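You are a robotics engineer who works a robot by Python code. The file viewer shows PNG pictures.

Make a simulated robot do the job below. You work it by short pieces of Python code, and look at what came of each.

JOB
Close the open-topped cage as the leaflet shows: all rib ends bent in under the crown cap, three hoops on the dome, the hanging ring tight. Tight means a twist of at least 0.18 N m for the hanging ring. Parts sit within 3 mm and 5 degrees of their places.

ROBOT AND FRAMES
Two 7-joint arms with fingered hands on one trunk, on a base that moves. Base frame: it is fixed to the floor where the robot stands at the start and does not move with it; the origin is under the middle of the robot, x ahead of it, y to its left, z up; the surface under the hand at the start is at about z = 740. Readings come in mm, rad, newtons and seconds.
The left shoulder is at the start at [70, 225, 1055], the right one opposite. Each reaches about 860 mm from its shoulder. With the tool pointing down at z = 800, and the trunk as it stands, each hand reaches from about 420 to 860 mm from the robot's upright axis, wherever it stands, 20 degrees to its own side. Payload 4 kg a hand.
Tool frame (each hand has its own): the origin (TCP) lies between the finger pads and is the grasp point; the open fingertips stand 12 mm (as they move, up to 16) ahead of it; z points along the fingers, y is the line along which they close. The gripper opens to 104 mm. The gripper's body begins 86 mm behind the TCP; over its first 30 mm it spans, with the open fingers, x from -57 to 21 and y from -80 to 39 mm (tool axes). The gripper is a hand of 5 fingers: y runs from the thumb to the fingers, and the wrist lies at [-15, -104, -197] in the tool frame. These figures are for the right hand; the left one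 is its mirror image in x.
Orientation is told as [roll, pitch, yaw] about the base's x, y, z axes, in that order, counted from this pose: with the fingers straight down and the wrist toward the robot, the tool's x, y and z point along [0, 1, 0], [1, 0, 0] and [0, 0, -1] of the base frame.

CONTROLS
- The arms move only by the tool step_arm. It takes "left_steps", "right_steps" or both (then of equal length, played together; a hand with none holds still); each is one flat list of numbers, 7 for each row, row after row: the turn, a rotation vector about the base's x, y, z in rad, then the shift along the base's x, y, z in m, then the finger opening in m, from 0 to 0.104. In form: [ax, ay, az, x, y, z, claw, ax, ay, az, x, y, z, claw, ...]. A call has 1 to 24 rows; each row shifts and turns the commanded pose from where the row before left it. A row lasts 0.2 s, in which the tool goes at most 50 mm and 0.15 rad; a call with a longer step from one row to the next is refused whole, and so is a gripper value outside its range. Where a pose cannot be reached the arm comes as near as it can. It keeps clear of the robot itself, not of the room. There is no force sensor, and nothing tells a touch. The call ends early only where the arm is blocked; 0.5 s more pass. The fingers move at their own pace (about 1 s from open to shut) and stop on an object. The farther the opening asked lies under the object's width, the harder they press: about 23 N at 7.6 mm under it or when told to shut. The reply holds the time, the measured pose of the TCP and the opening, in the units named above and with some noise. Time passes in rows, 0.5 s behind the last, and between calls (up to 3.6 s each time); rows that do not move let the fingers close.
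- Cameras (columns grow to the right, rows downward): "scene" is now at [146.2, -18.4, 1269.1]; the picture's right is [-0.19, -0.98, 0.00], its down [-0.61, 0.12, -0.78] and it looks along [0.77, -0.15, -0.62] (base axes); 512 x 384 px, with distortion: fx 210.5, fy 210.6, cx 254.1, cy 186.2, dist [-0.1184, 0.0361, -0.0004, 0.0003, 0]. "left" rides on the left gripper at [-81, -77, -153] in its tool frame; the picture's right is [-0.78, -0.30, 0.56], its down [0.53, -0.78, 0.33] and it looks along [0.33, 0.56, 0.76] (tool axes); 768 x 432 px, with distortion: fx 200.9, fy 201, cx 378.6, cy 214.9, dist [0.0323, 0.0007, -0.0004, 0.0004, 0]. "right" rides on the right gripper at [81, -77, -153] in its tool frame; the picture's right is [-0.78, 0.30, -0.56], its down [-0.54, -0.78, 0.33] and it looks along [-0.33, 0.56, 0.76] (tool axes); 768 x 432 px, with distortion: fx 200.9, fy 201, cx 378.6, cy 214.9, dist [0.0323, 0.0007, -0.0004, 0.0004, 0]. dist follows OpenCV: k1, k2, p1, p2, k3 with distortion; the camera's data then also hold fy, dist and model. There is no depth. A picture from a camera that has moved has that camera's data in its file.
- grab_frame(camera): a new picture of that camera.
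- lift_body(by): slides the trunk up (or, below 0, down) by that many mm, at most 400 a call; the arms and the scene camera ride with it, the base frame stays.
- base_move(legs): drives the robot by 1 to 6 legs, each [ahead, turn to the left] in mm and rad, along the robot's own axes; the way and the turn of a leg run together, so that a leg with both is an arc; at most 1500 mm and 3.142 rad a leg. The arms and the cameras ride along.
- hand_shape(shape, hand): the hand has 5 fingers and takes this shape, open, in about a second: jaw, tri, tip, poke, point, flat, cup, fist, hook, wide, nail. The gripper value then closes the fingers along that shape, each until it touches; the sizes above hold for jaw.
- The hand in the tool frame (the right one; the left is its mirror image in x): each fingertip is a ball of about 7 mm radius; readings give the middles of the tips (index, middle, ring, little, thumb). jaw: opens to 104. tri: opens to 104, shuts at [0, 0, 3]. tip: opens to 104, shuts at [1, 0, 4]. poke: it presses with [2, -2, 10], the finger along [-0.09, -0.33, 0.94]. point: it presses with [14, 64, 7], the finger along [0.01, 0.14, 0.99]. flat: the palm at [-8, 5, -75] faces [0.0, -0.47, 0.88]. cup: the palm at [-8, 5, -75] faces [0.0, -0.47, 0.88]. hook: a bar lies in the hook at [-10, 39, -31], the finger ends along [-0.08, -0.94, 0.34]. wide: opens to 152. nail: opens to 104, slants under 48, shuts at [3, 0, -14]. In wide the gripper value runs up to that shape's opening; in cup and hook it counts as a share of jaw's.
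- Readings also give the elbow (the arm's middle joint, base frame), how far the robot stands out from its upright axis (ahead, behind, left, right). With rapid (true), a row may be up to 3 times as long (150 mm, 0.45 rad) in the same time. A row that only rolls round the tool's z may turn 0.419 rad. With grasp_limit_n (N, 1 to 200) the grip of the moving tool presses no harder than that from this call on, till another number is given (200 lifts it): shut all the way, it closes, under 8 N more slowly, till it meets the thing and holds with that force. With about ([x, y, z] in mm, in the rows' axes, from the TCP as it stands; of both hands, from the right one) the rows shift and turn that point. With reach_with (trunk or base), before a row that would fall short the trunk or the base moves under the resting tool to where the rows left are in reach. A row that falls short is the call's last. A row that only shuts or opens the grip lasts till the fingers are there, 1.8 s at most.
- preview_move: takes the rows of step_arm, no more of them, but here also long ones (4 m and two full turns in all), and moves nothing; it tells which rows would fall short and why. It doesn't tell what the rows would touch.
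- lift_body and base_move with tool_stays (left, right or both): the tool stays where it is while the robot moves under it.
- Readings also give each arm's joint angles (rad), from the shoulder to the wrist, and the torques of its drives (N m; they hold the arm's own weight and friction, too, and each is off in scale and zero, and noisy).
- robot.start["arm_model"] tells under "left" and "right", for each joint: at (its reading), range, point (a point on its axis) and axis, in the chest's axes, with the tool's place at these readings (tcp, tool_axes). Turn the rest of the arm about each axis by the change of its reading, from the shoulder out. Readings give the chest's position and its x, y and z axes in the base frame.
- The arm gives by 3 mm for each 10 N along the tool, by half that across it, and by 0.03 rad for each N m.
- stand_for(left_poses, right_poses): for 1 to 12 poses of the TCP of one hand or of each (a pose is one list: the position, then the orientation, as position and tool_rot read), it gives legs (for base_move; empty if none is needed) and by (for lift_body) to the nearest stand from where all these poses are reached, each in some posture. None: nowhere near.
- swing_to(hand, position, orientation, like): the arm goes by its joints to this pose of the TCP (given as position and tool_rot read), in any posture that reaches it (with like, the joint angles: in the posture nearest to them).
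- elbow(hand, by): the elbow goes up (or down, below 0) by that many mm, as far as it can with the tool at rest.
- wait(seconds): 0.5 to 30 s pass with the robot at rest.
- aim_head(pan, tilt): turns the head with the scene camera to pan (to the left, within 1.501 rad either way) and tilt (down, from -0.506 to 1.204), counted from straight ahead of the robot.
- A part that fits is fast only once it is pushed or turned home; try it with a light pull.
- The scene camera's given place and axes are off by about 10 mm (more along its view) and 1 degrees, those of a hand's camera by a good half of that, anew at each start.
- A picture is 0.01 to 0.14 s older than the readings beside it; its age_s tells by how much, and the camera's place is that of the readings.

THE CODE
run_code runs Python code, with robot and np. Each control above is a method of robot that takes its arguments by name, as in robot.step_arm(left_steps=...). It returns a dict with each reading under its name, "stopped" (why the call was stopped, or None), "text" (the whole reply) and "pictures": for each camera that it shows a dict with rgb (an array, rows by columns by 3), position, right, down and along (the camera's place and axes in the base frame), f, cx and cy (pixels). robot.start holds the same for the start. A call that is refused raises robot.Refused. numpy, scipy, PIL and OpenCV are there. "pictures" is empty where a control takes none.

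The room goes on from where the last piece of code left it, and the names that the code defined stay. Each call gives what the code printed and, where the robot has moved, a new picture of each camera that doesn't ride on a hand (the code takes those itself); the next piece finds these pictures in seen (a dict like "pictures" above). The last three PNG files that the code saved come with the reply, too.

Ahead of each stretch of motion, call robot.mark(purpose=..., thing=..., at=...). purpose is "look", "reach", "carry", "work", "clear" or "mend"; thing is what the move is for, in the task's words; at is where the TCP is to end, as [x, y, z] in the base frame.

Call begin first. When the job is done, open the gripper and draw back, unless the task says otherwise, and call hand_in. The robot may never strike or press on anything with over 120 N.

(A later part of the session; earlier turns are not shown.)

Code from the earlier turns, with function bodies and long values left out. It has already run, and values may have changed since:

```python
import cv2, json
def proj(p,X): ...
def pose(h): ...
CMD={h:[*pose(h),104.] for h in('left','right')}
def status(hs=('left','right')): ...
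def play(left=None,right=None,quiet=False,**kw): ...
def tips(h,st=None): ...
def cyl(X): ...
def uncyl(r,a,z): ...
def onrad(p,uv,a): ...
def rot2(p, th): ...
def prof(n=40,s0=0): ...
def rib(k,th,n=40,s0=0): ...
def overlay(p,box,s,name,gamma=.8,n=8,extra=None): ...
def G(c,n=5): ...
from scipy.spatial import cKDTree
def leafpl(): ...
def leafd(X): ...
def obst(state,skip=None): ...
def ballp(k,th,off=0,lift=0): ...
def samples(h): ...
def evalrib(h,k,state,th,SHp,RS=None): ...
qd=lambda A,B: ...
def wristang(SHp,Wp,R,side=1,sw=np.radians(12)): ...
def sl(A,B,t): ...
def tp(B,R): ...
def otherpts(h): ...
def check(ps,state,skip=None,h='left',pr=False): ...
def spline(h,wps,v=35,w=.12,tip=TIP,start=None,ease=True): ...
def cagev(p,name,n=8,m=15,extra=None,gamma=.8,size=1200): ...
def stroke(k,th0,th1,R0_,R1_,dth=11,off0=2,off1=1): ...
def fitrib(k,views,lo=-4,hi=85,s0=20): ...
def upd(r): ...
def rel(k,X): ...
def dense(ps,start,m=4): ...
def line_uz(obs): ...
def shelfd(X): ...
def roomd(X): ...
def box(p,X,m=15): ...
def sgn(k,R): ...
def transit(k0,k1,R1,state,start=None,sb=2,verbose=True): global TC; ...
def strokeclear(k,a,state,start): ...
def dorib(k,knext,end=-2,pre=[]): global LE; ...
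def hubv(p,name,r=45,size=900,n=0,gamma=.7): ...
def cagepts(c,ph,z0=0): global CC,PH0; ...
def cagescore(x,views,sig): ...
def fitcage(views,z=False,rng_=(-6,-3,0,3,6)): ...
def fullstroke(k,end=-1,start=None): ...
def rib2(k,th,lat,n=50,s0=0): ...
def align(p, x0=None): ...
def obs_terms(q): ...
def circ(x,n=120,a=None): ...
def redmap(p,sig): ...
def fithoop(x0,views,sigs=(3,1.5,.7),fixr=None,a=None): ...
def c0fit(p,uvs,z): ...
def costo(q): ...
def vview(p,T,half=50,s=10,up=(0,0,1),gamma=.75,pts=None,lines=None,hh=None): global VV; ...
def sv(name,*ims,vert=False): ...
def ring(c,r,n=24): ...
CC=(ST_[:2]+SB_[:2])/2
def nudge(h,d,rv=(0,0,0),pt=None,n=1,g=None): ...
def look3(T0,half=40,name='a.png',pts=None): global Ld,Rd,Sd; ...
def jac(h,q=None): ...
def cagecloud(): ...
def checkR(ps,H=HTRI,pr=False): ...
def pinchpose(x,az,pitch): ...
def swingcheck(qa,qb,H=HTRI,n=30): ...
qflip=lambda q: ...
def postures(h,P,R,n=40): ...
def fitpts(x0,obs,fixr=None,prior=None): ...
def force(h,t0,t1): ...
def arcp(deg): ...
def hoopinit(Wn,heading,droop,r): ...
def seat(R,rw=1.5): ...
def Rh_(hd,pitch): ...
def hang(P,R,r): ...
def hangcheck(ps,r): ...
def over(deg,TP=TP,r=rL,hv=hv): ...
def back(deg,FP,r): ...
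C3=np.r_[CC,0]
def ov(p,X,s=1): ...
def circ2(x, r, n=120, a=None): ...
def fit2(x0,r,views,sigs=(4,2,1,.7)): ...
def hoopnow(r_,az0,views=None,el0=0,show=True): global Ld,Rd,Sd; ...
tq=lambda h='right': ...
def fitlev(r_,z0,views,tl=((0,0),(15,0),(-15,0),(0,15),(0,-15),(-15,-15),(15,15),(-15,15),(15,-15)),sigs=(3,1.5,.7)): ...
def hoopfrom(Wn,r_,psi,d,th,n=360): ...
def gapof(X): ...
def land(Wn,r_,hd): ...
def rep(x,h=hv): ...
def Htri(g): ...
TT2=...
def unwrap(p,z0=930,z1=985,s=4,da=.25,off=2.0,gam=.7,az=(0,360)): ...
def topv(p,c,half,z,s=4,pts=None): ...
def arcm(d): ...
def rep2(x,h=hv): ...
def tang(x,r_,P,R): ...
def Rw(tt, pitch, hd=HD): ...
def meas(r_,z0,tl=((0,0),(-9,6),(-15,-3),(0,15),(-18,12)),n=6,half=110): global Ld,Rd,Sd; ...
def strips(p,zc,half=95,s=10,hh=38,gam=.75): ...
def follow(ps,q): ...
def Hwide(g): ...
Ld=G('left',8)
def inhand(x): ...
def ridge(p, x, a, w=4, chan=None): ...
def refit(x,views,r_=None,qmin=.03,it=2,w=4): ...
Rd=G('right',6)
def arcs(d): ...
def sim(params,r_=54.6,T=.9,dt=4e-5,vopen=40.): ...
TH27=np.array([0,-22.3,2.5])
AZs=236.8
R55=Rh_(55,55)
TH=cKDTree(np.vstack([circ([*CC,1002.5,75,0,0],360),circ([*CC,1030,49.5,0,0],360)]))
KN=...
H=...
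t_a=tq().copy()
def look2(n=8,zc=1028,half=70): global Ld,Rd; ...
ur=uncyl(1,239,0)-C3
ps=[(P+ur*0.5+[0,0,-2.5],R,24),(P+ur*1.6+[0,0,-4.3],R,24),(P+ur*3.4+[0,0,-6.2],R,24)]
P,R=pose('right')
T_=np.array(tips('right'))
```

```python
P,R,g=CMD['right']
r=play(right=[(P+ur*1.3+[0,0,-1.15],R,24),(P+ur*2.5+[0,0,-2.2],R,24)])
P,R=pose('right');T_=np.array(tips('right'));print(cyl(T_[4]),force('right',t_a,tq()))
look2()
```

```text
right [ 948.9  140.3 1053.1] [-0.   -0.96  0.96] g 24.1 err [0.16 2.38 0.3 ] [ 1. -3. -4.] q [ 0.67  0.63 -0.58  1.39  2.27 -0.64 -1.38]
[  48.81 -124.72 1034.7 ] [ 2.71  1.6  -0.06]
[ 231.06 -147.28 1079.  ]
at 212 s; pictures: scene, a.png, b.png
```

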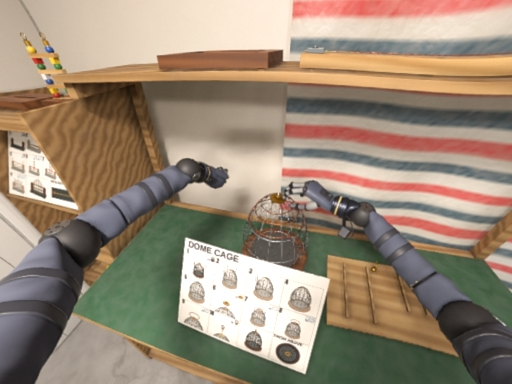

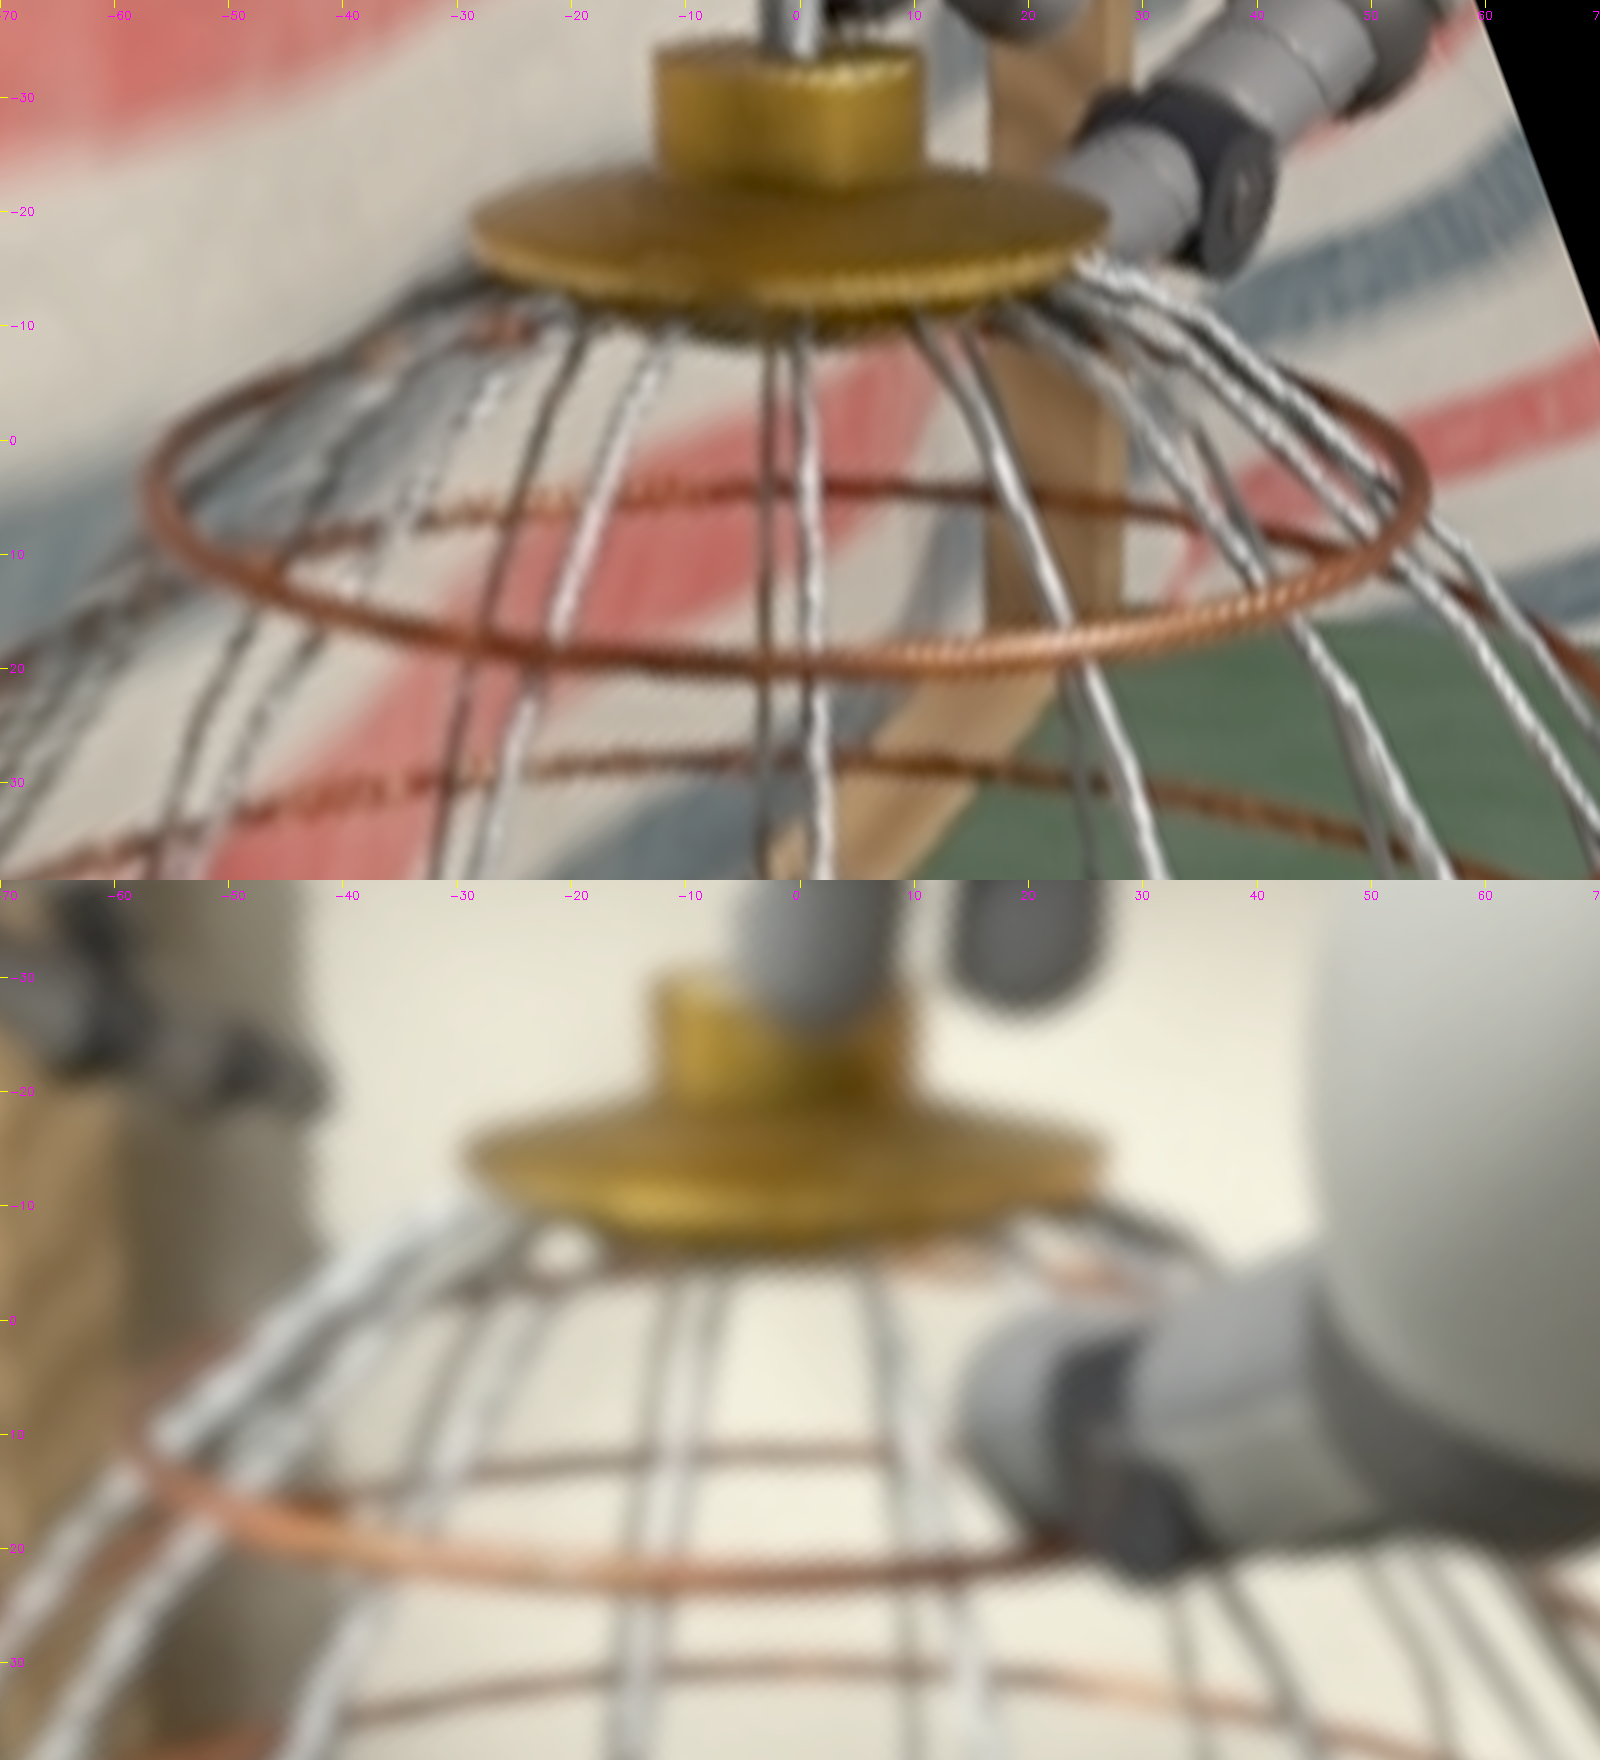

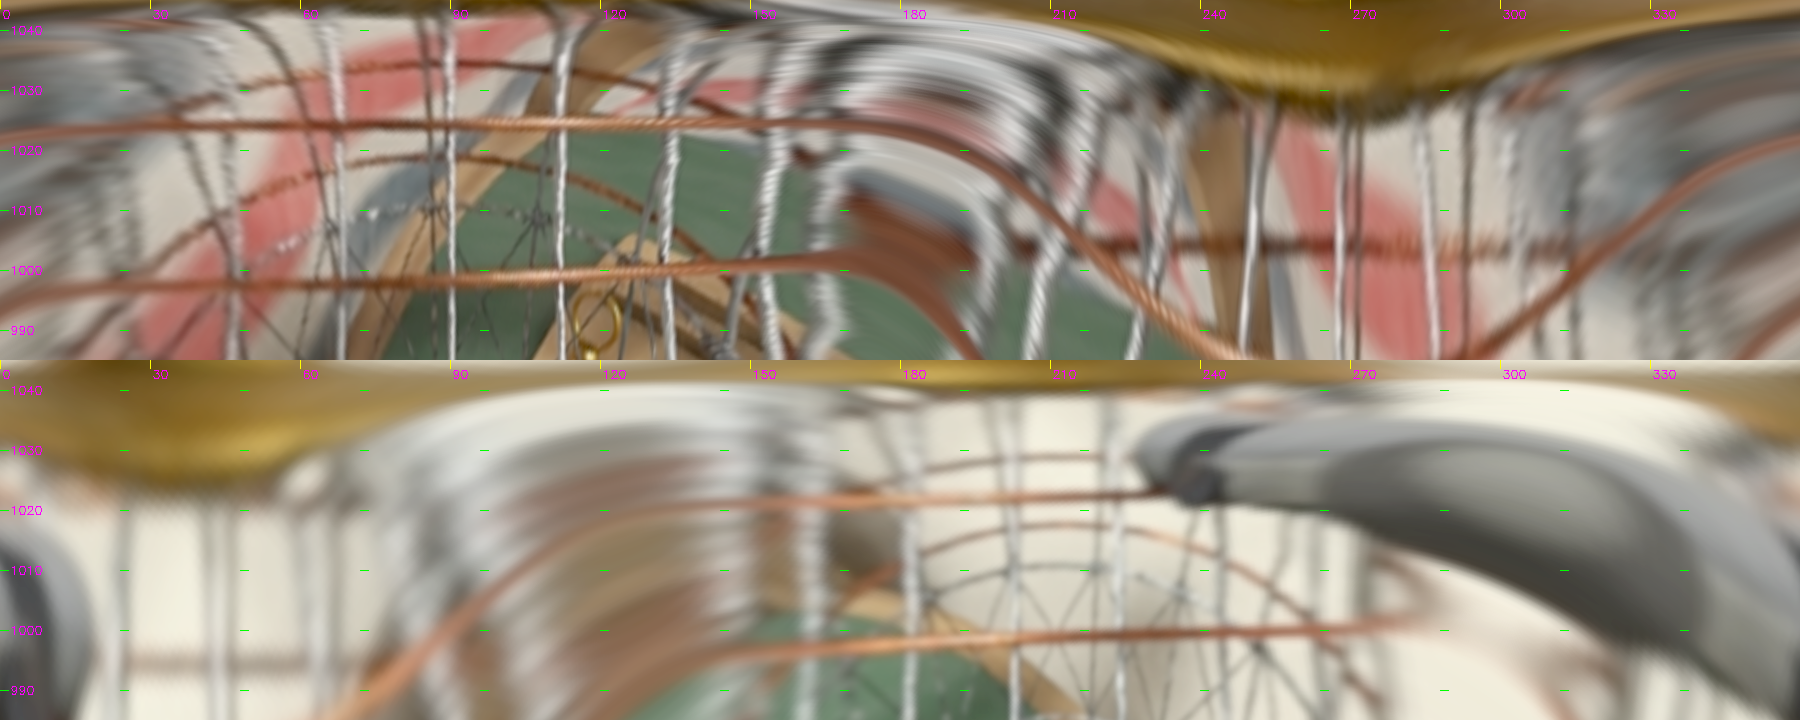

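```python
TH24=np.array([0.3,-20.3,3.1]);P,R,g=CMD['right'];c0=cyl(P+R@TH24);print(c0)
tgt=np.array([c0[0]+21.4,c0[2]-24.0]);print(tgt)
robot.mark(purpose='work',thing='medium hoop',at=(uncyl(tgt[0],237.5,tgt[1])-R@TH24).tolist())
ps=spline('right',[(uncyl(c0[0]+2,237,c0[2]+3),R,24),(uncyl(62,237,1035),R,24),(uncyl(69,237.3,1026),R,24),(uncyl(tgt[0]-1.8,237.5,tgt[1]+5),R,24)],tip=TH24,v=8)
ps+=[(uncyl(tgt[0]-1.0,237.5,tgt[1]+2.4)-R@TH24,R,24),(uncyl(tgt[0]-.3,237.5,tgt[1]+0.8)-R@TH24,R,24)]
TH=cKDTree(circ([*CC,1026,54.6,0,0],360))
for p_ in ps:
    H=Htri(24);H[2,:3]=TH24;X=p_[0]+H[:,:3]@p_[1].T;d=TH.query(X)[0]-H[:,3]-1.5;print(cyl(X[2]),'small hoop',d.min().round(1),d.argmin(),'cap',(KN.query(X)[0]-H[:,3]).min().round(1),'ribs',(TT2.query(X)[0]-H[:,3]-1.3).min().round(1))
```

```text
[  51.05 -123.22 1034.39]
[  72.45 1010.39]
[  56.1  -122.95 1036.97] small hoop 2.4 2 cap 16.2 ribs 7.4
[  62.86 -122.97 1034.49] small hoop 3.1 2 cap 17.6 ribs 10.3
[  67.7  -122.79 1029.  ] small hoop 4.7 2 cap 16.4 ribs 10.1
[  69.85 -122.6  1022.57] small hoop 6.9 2 cap 14.6 ribs 8.0
[  70.56 -122.51 1017.64] small hoop 9.3 2 cap 13.7 ribs 6.4
[  70.65 -122.5  1015.39] small hoop 10.5 2 cap 13.4 ribs 5.7
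[  71.45 -122.5  1012.79] small hoop 11.2 1 cap 14.1 ribs 5.3
[  72.15 -122.5  1011.19] small hoop 9.5 1 cap 14.9 ribs 5.2
at 212 s; pictures: none, as the robot has not moved
```

```python
ps=[(P+[0,0,2.5],R,24),(ps[0][0]+[0,0,1.5],R,24),(ps[1][0]+[0,0,1.0],R,24)]+ps[2:]
r=play(right=ps)
P,R=pose('right');T_=np.array(tips('right'));print(cyl(T_[4]),force('right',t_a,tq()))
def look3_(n=8):
    global Ld,Rd
    Ld=G('left',n);Rd=G('right',n);print(cyl(Rd['position']))
    sv('a.png',np.vstack([vview(Ld,[*CC,1015],90,9,hh=50),vview(Rd,[*CC,1015],90,9,hh=50)]))
    sv('b.png',np.vstack([unwrap(p,938,1035,s=5,da=.2) for p in(Ld,Rd)]))
look3_()
```

```text
right [ 938.3  120.4 1029.8] [-0.   -0.96  0.96] g 24.1 err [0.35 0.62 0.2 ] [ 1. -3. -4.] q [ 0.59  0.64 -0.52  1.38  2.29 -0.69 -1.45]
[  71.25 -122.61 1011.4 ] [ 4.56  2.54 -0.21]
[ 249.96 -145.02 1056.91]
at 214 s; pictures: scene, a.png, b.png
```

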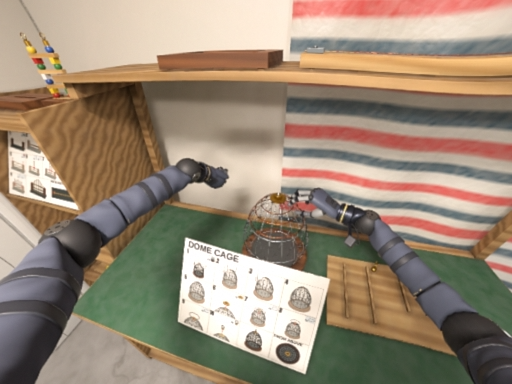

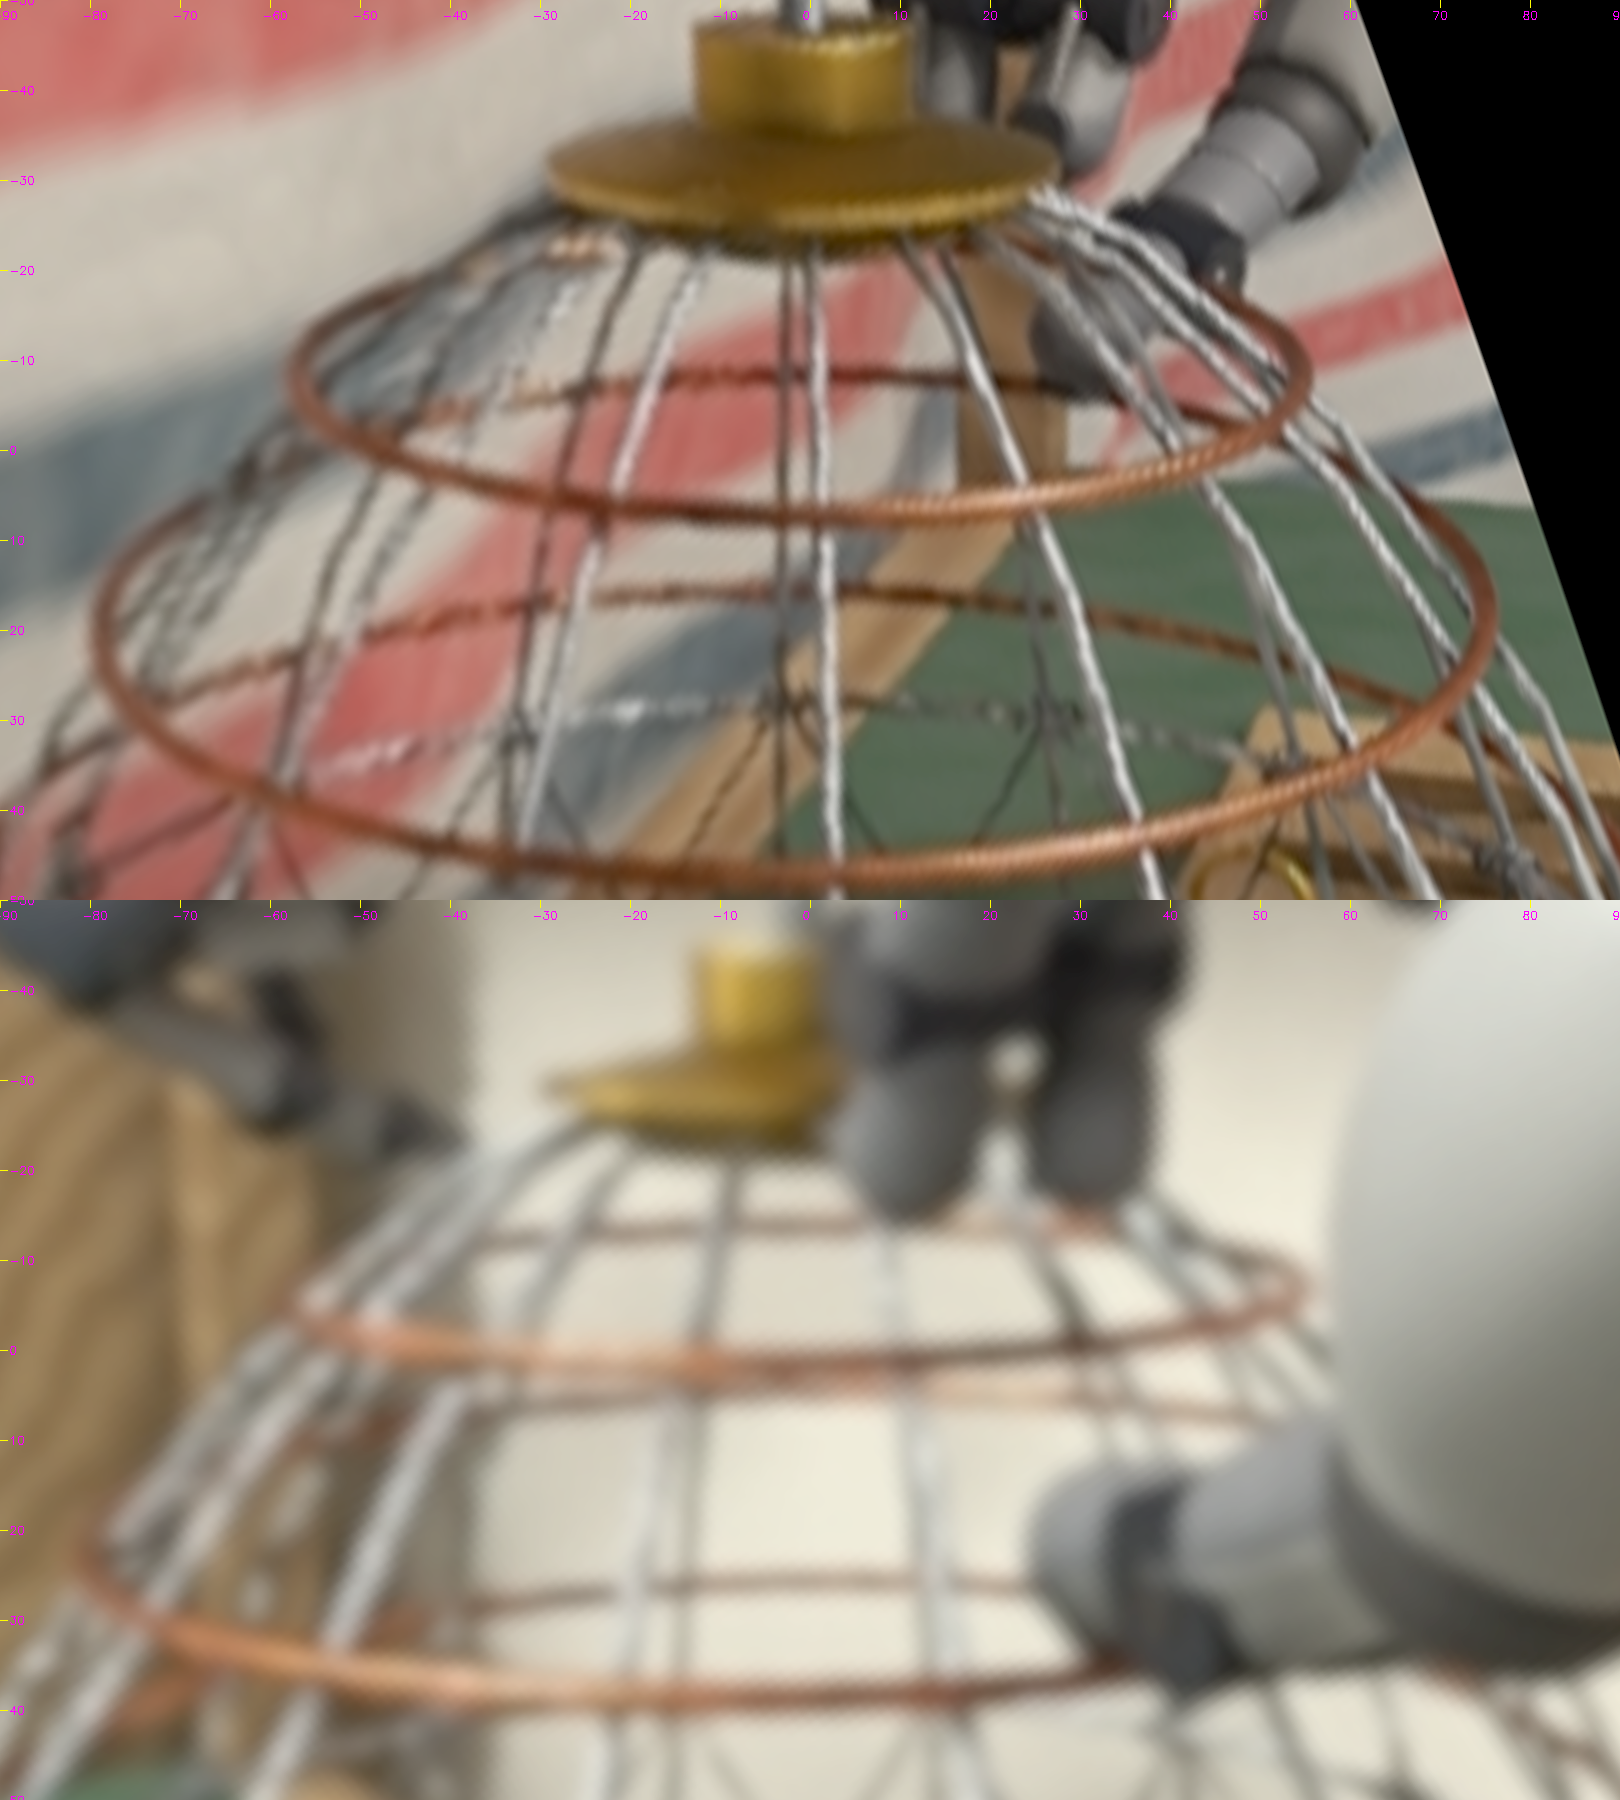

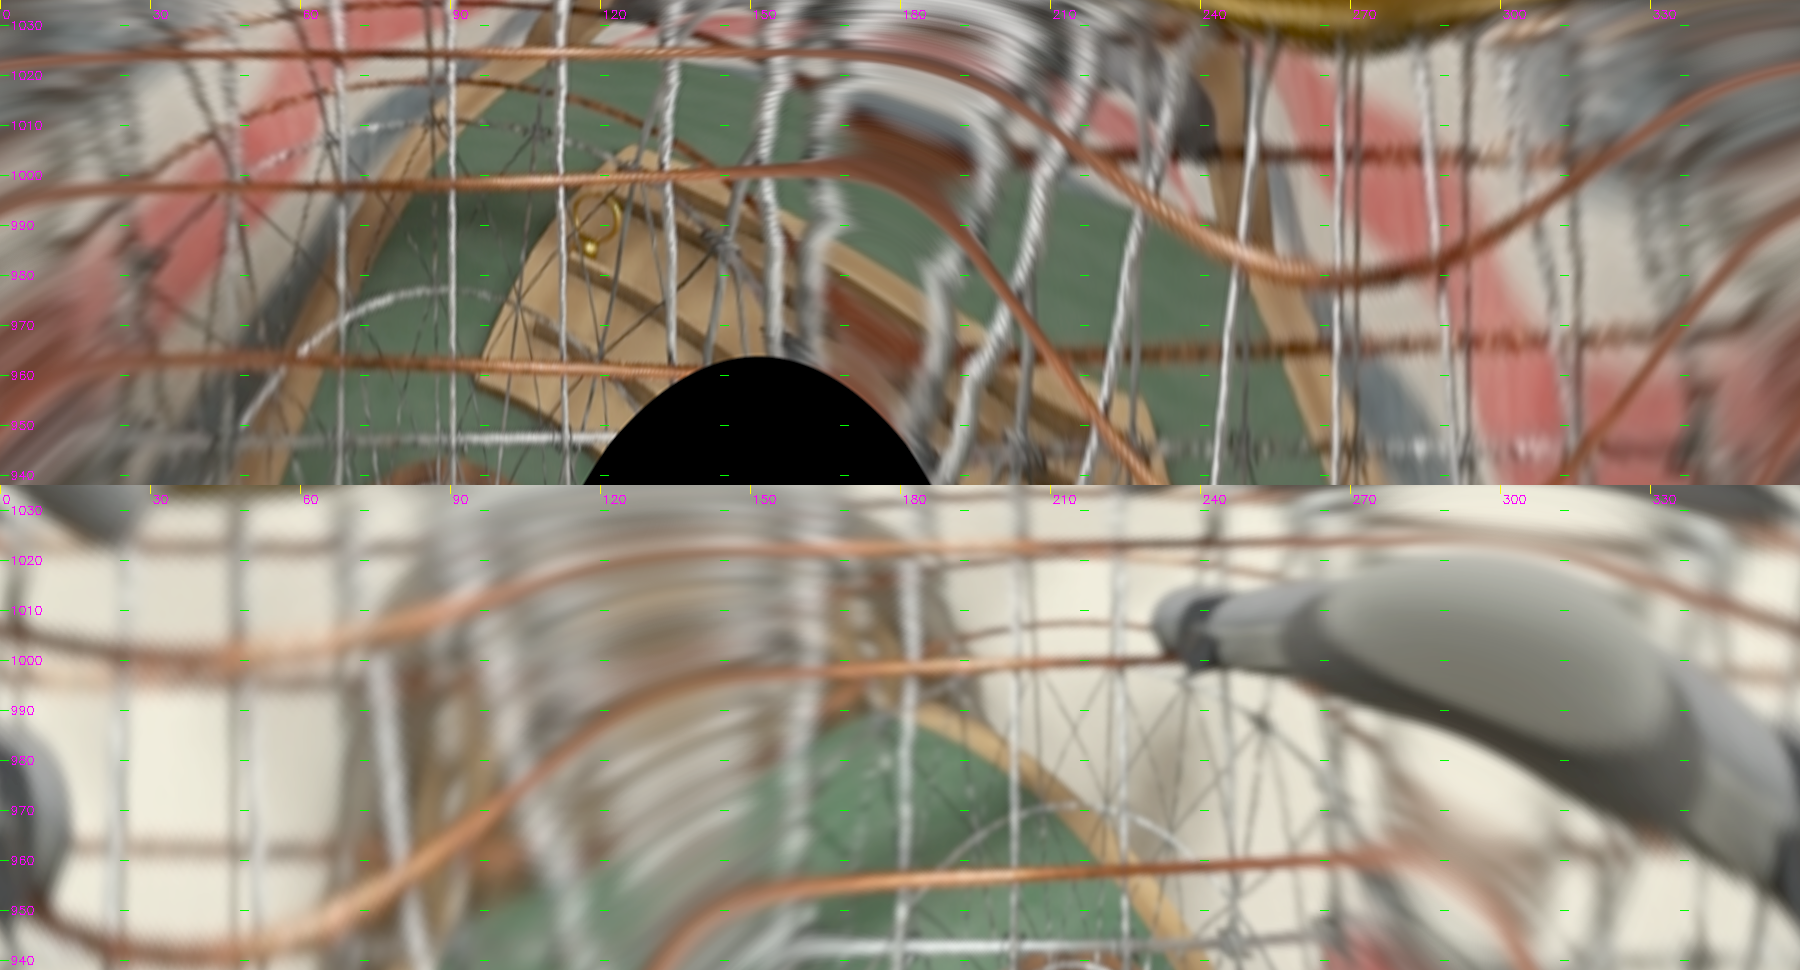

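```python
P,R,g=CMD['right']
r=play(right=[(P+ur*0.7+[0,0,-0.9],R,24),(P+ur*1.4+[0,0,-1.8],R,24)])
P,R=pose('right');T_=np.array(tips('right'));print(cyl(T_[4]),force('right',t_a,tq()))
look3_()
```

```text
right [ 937.   118.5 1028.5] [-0.   -0.96  0.96] g 24.1 err [-0.22 -0.08  0.7 ] [ 1. -3. -4.] q [ 0.59  0.64 -0.52  1.37  2.29 -0.7  -1.46]
[  73.55 -122.66 1010.1 ] [2.89 2.12 0.45]
[ 250.71 -144.97 1055.8 ]
at 215 s; pictures: scene, a.png, b.png
```

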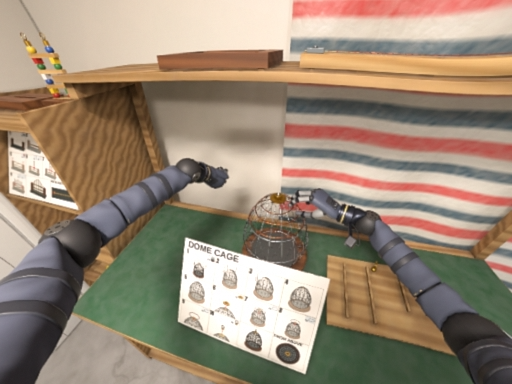

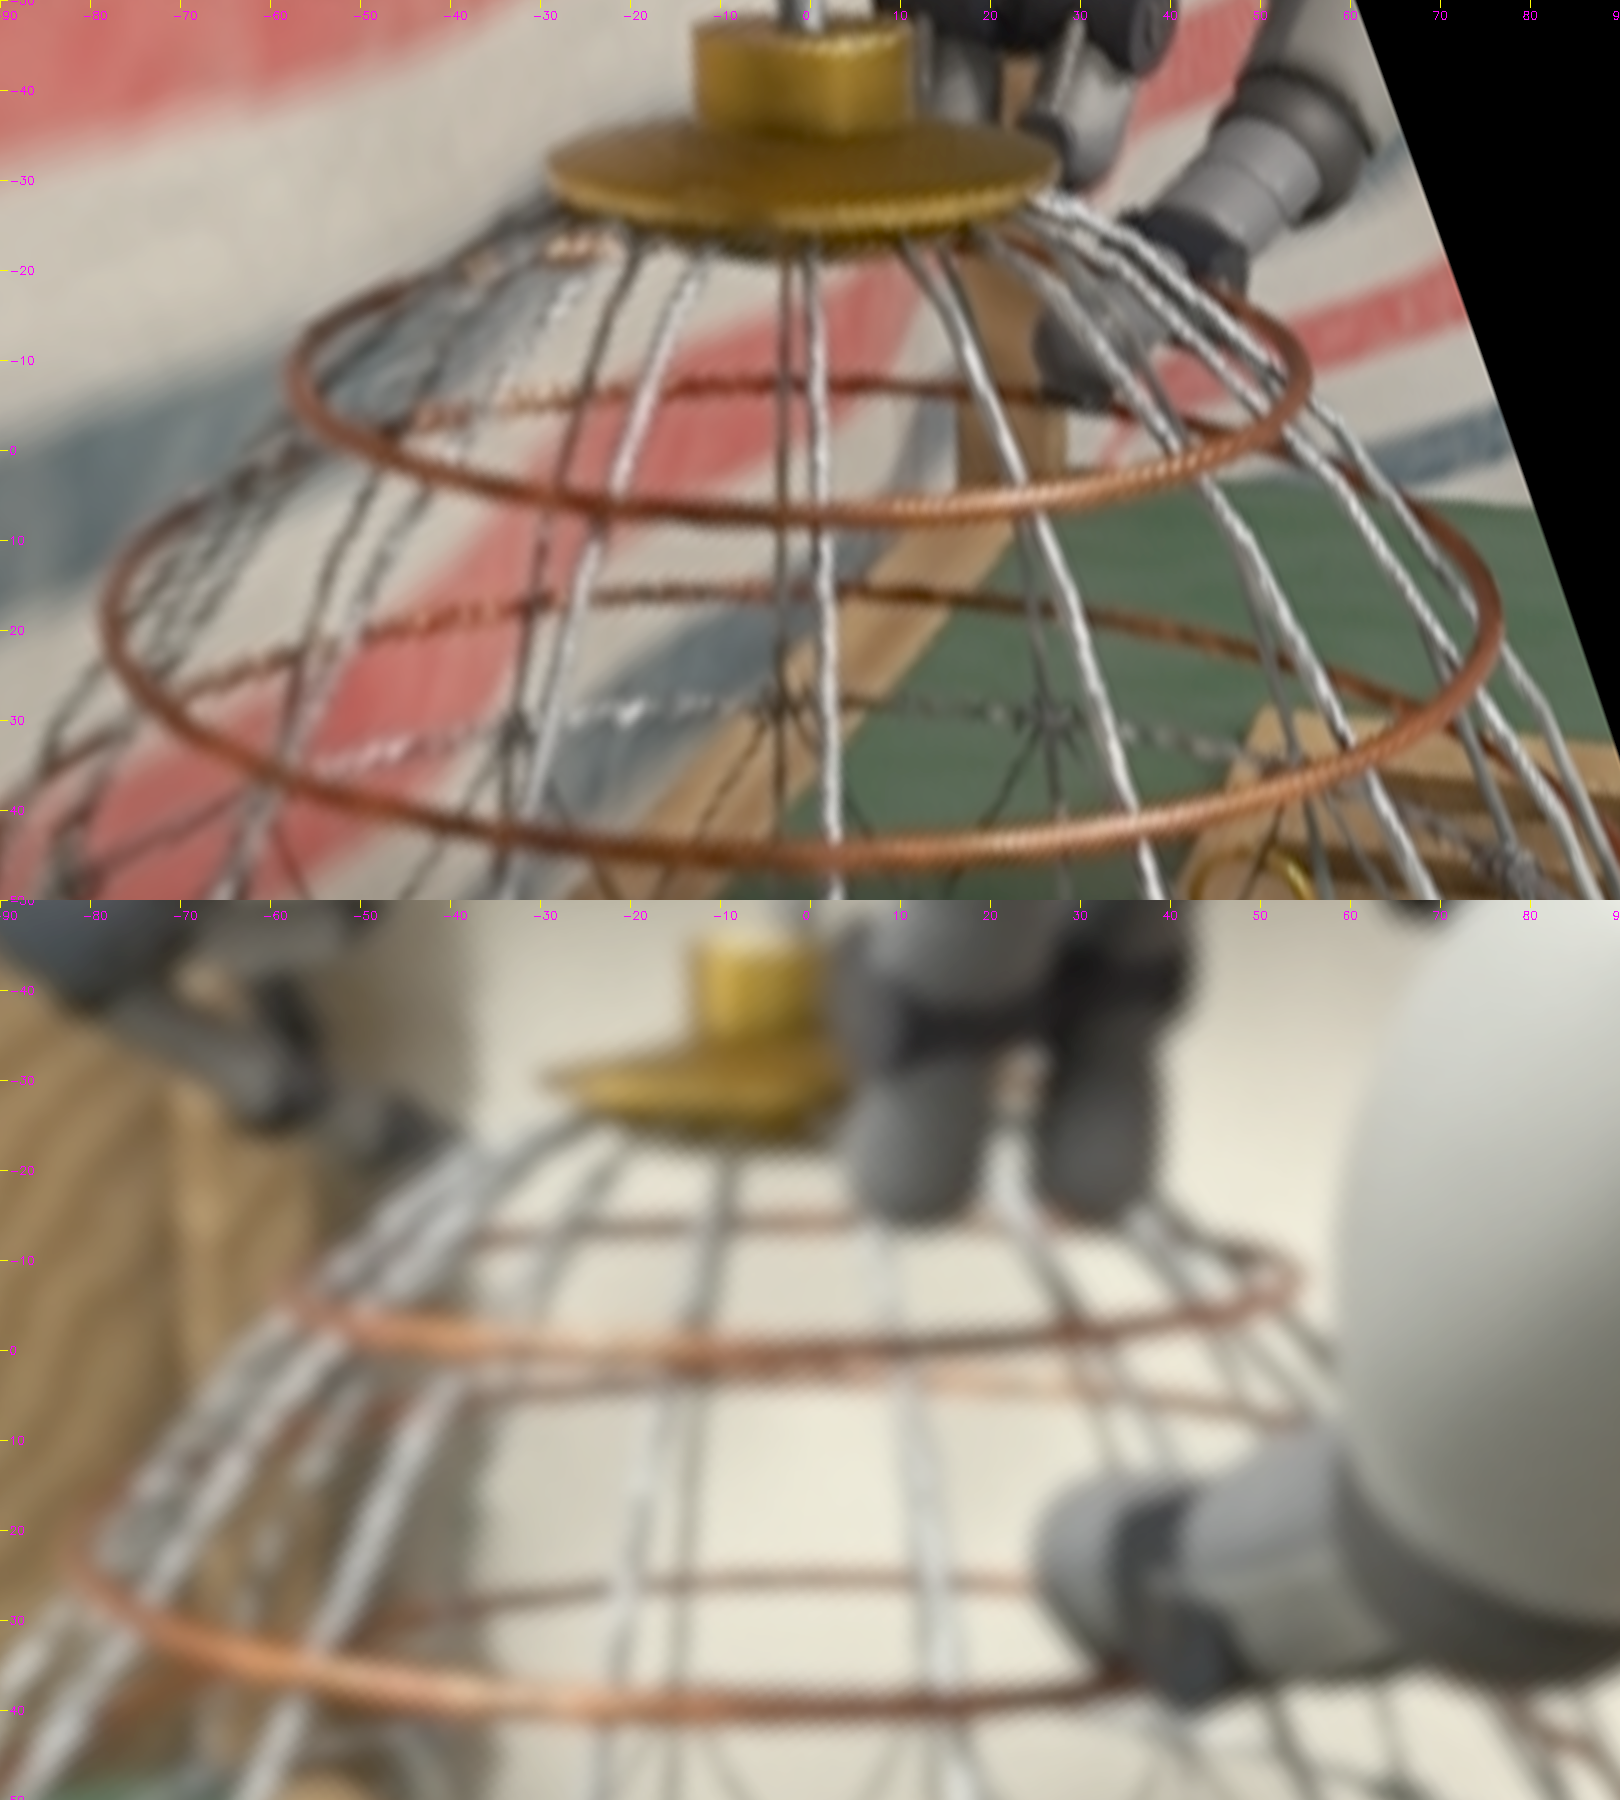

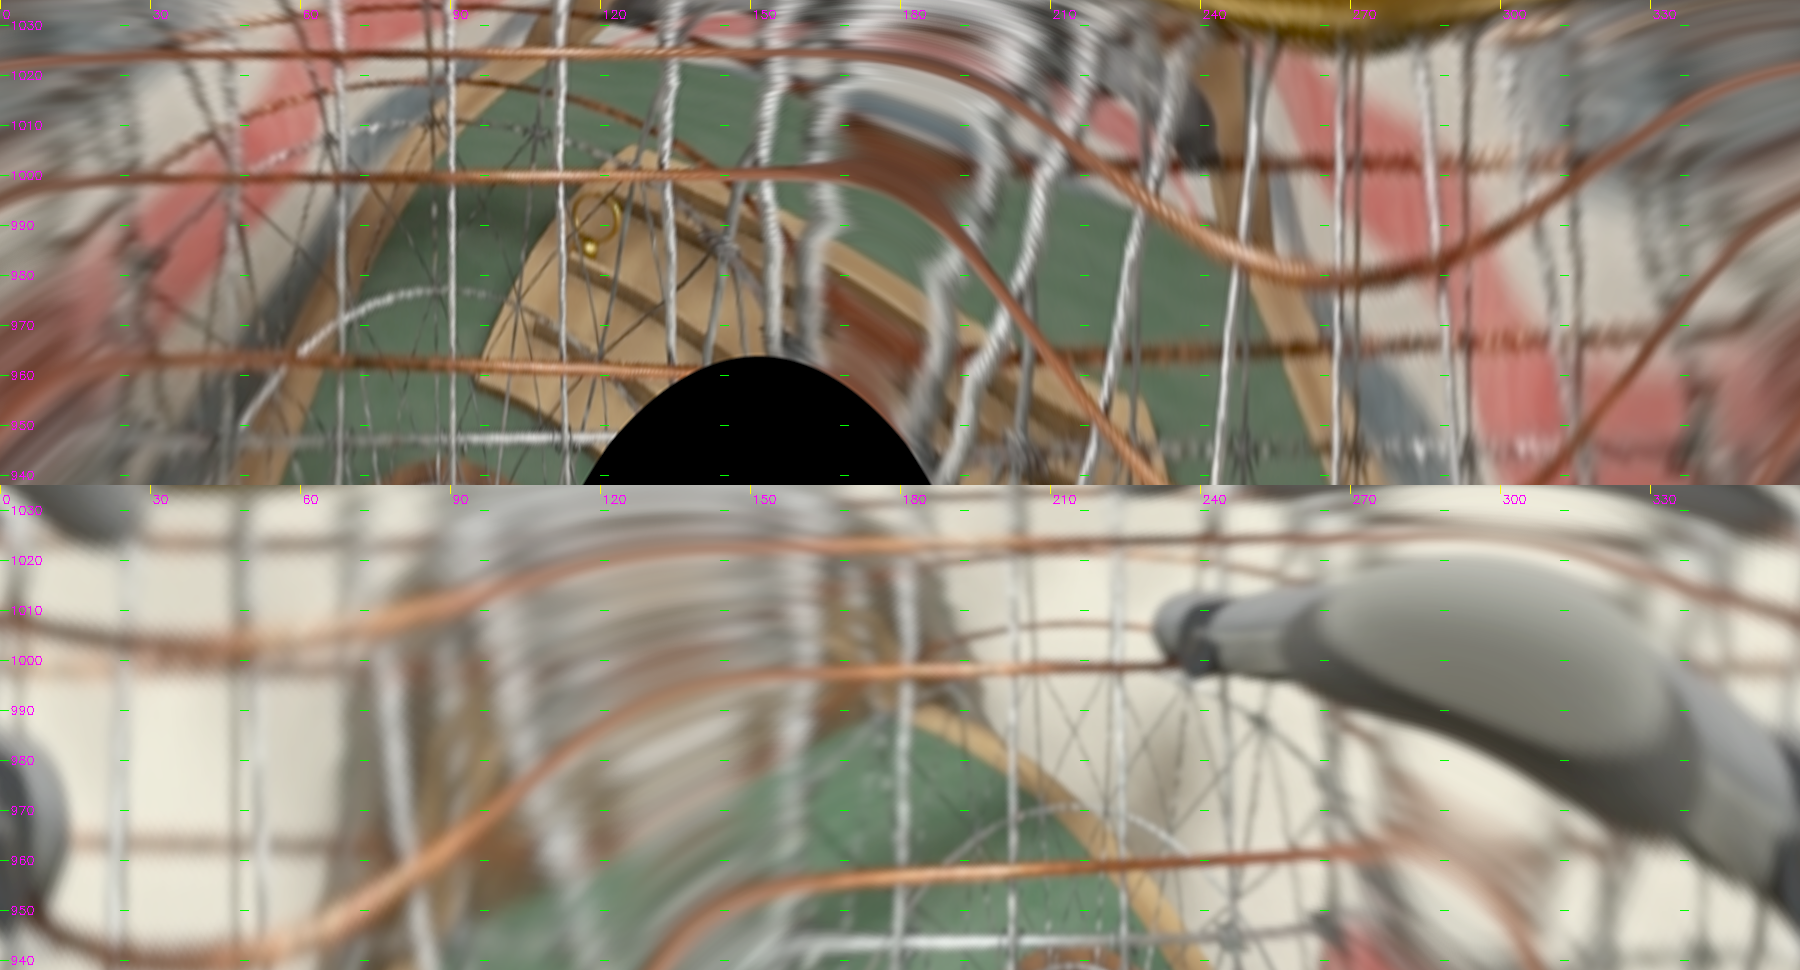

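```python
status()
```

```text
left [1125.9  390.6 1081.5] [ 1.46  1.02 -1.71] g 0.0 err [-0.1  0.2  0.7] [-1.  1.  1.] q [ 1.38  0.39 -1.41  1.02  1.07 -0.61 -2.1 ]
right [ 937.   118.5 1028.5] [-0.   -0.96  0.96] g 24.1 err [-0.22 -0.08  0.7 ] [ 1. -3. -4.] q [ 0.59  0.64 -0.52  1.37  2.29 -0.7  -1.46]
at 215 s; pictures: none, as the robot has not moved
```

```python
S=G('scene',8);Ld=G('left',8);Rd=G('right',8)
RG=np.array([845,-206,770.])
print(S['position'],Ld['position'],Rd['position'])
for p in (S,Ld,Rd): print(proj(p,RG),np.linalg.norm(p['position']-RG))
sv('a.png',cv2.resize(S['rgb'],None,fx=2,fy=2,interpolation=cv2.INTER_CUBIC))
sv('b.png',np.hstack([vview(p,RG,50,5) for p in(S,Ld,Rd)]))
sv('c.png',np.vstack([Ld['rgb'],Rd['rgb']]))
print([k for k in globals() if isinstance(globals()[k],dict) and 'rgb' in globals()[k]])
```

```text
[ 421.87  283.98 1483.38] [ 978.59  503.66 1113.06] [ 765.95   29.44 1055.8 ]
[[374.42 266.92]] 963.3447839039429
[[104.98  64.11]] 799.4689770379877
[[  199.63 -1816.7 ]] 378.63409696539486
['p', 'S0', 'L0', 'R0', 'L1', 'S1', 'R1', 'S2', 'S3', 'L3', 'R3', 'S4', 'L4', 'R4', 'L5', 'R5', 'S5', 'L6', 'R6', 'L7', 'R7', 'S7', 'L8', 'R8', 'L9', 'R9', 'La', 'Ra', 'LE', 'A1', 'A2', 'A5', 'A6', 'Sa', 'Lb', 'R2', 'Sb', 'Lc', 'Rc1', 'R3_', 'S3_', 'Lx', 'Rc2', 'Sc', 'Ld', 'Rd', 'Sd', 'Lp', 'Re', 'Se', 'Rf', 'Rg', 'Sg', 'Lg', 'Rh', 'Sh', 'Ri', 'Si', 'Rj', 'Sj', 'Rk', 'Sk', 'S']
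at 215 s; pictures: a.png, b.png, c.png
```

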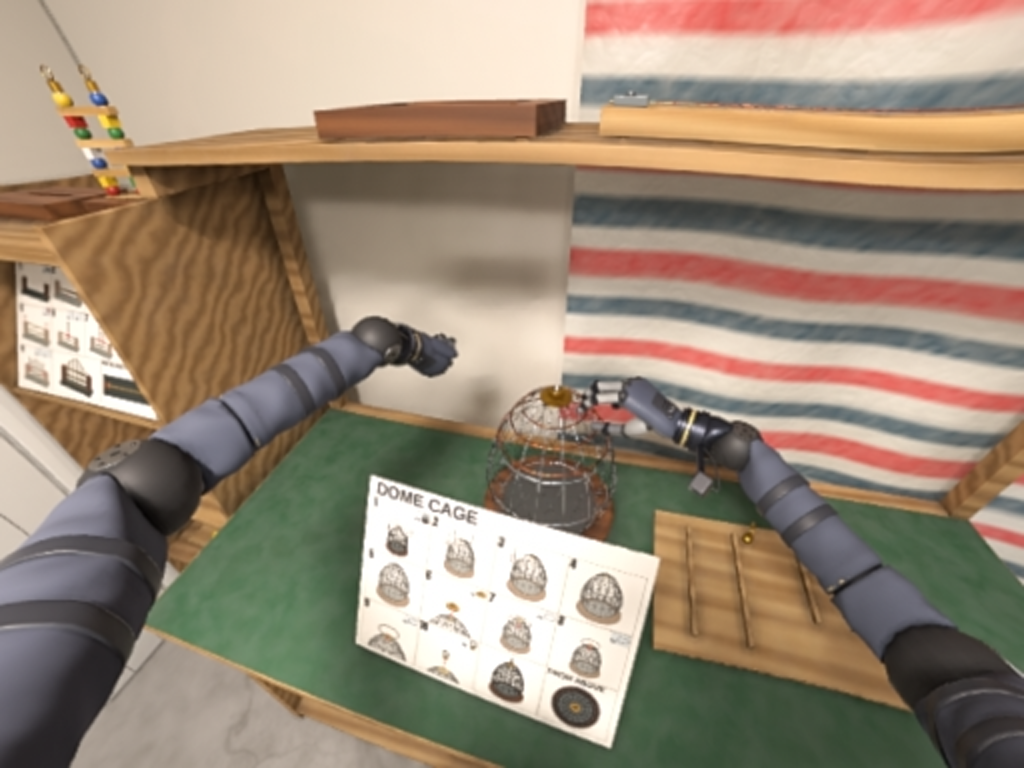

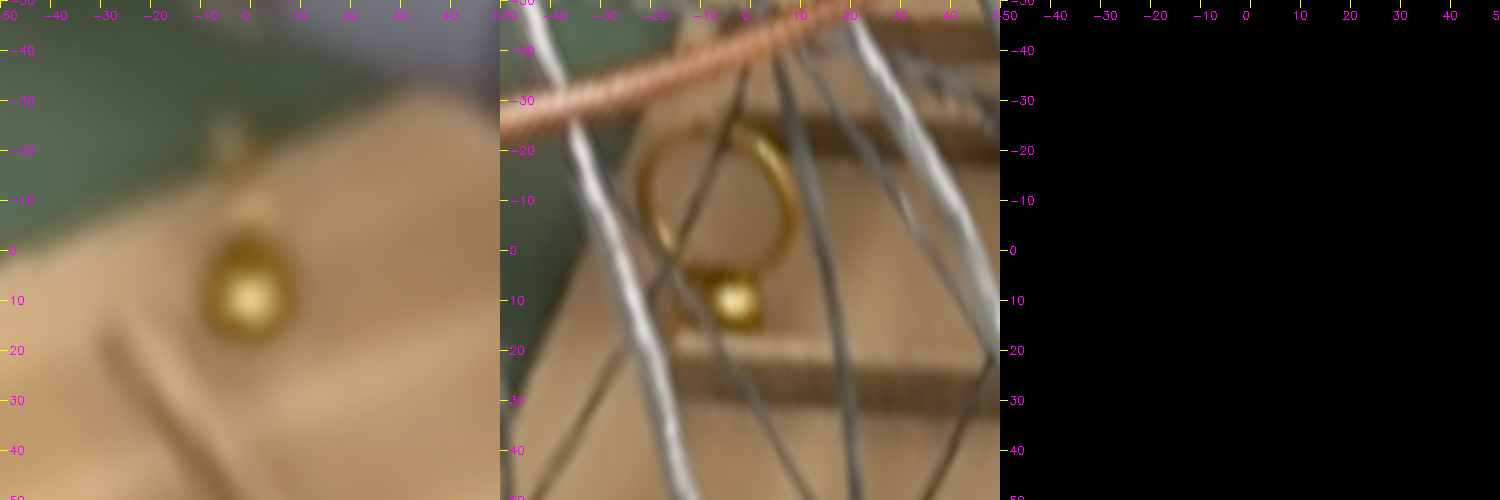

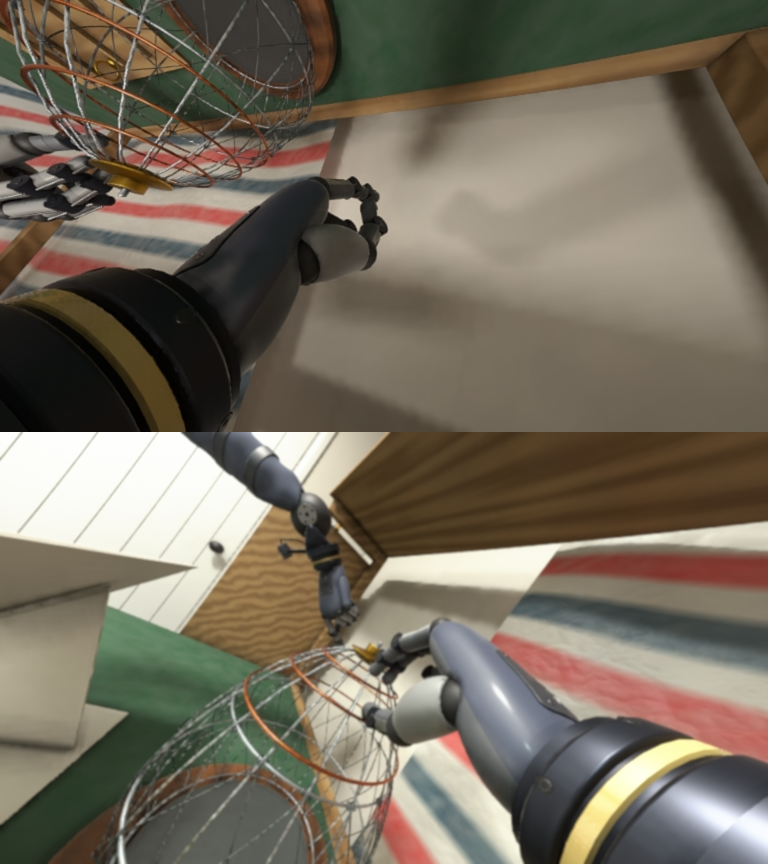

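```python
ims=[]
for k in ['R3','R4','R5','R6','R7','R8','R9','Ra','R2','Rc1','R3_','Rc2','Re','Rf','Rg','Rh','Ri','Rj','Rk','R1','R0']:
    p=globals()[k]
    if not isinstance(p,dict) or 'rgb' not in p: continue
    uv=proj(p,RG)[0];d=np.linalg.norm(p['position']-RG)
    ok=0<uv[0]<768 and 0<uv[1]<432 and (RG-p['position'])@p['along']>0
    print(k,p['position'],uv,round(d),ok)
    if ok and d<420:
        im=vview(p,RG,40,5);cv2.putText(im,k,(330,390),0,.7,(255,255,255),2);ims.append(im)
while len(ims)%4: ims.append(np.zeros_like(ims[0]))
sv('a.png',np.vstack([np.hstack(ims[i:i+4]) for i in range(0,len(ims),4)]))
```

```text
R3 [ 331.2 -204.5 1302.8] [355.55 238.34] 740 True
R4 [ 535.   -22.5 1303.3] [339.48 281.14] 644 True
R5 [ 533.52  -16.67 1308.13] [339.08 281.82] 650 True
R6 [ 536.4   -15.78 1309.63] [338.41 283.78] 650 True
R7 [ 536.2   -15.88 1309.53] [338.45 283.77] 650 True
R8 [ 536.2   -15.98 1309.53] [338.46 283.74] 650 True
R9 [ 536.4   -15.88 1309.43] [338.5  283.78] 650 True
Ra [ 533.61  -15.49 1308.45] [339.79 282.72] 651 True
R2 [620.59 -98.9  921.77] [344.58  76.45] 291 True
Rc1 [ 619.58 -101.    967.08] [328.94 104.38] 317 True
R3_ [ 620.81 -100.11  981.77] [324.67 112.18] 326 True
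Rc2 [ 791.44  219.83 1270.91] [397.73 373.71] 660 True
Re [ 528.16 -201.33  884.49] [455.61 266.14] 337 True
Rf [ 530.35 -200.63  881.48] [457.14 266.11] 334 True
Rg [ 529.56 -202.12  900.49] [445.77 269.25] 341 True
Rh [ 652.63 -272.41  936.64] [434.98 308.42] 263 True
Ri [ 670.73 -273.73  916.68] [450.58 317.29] 238 True
Rj [ 668.93 -274.61  917.18] [451.48 316.63] 240 True
Rk [ 667.52 -238.92 1018.07] [381.85 341.25] 307 True
R1 [ 450.7 -235.8 1235.6] [319.19 154.74] 611 True
R0 [ 450.9 -236.  1235.6] [319.18 154.73] 611 True
at 215 s; pictures: a.png
```

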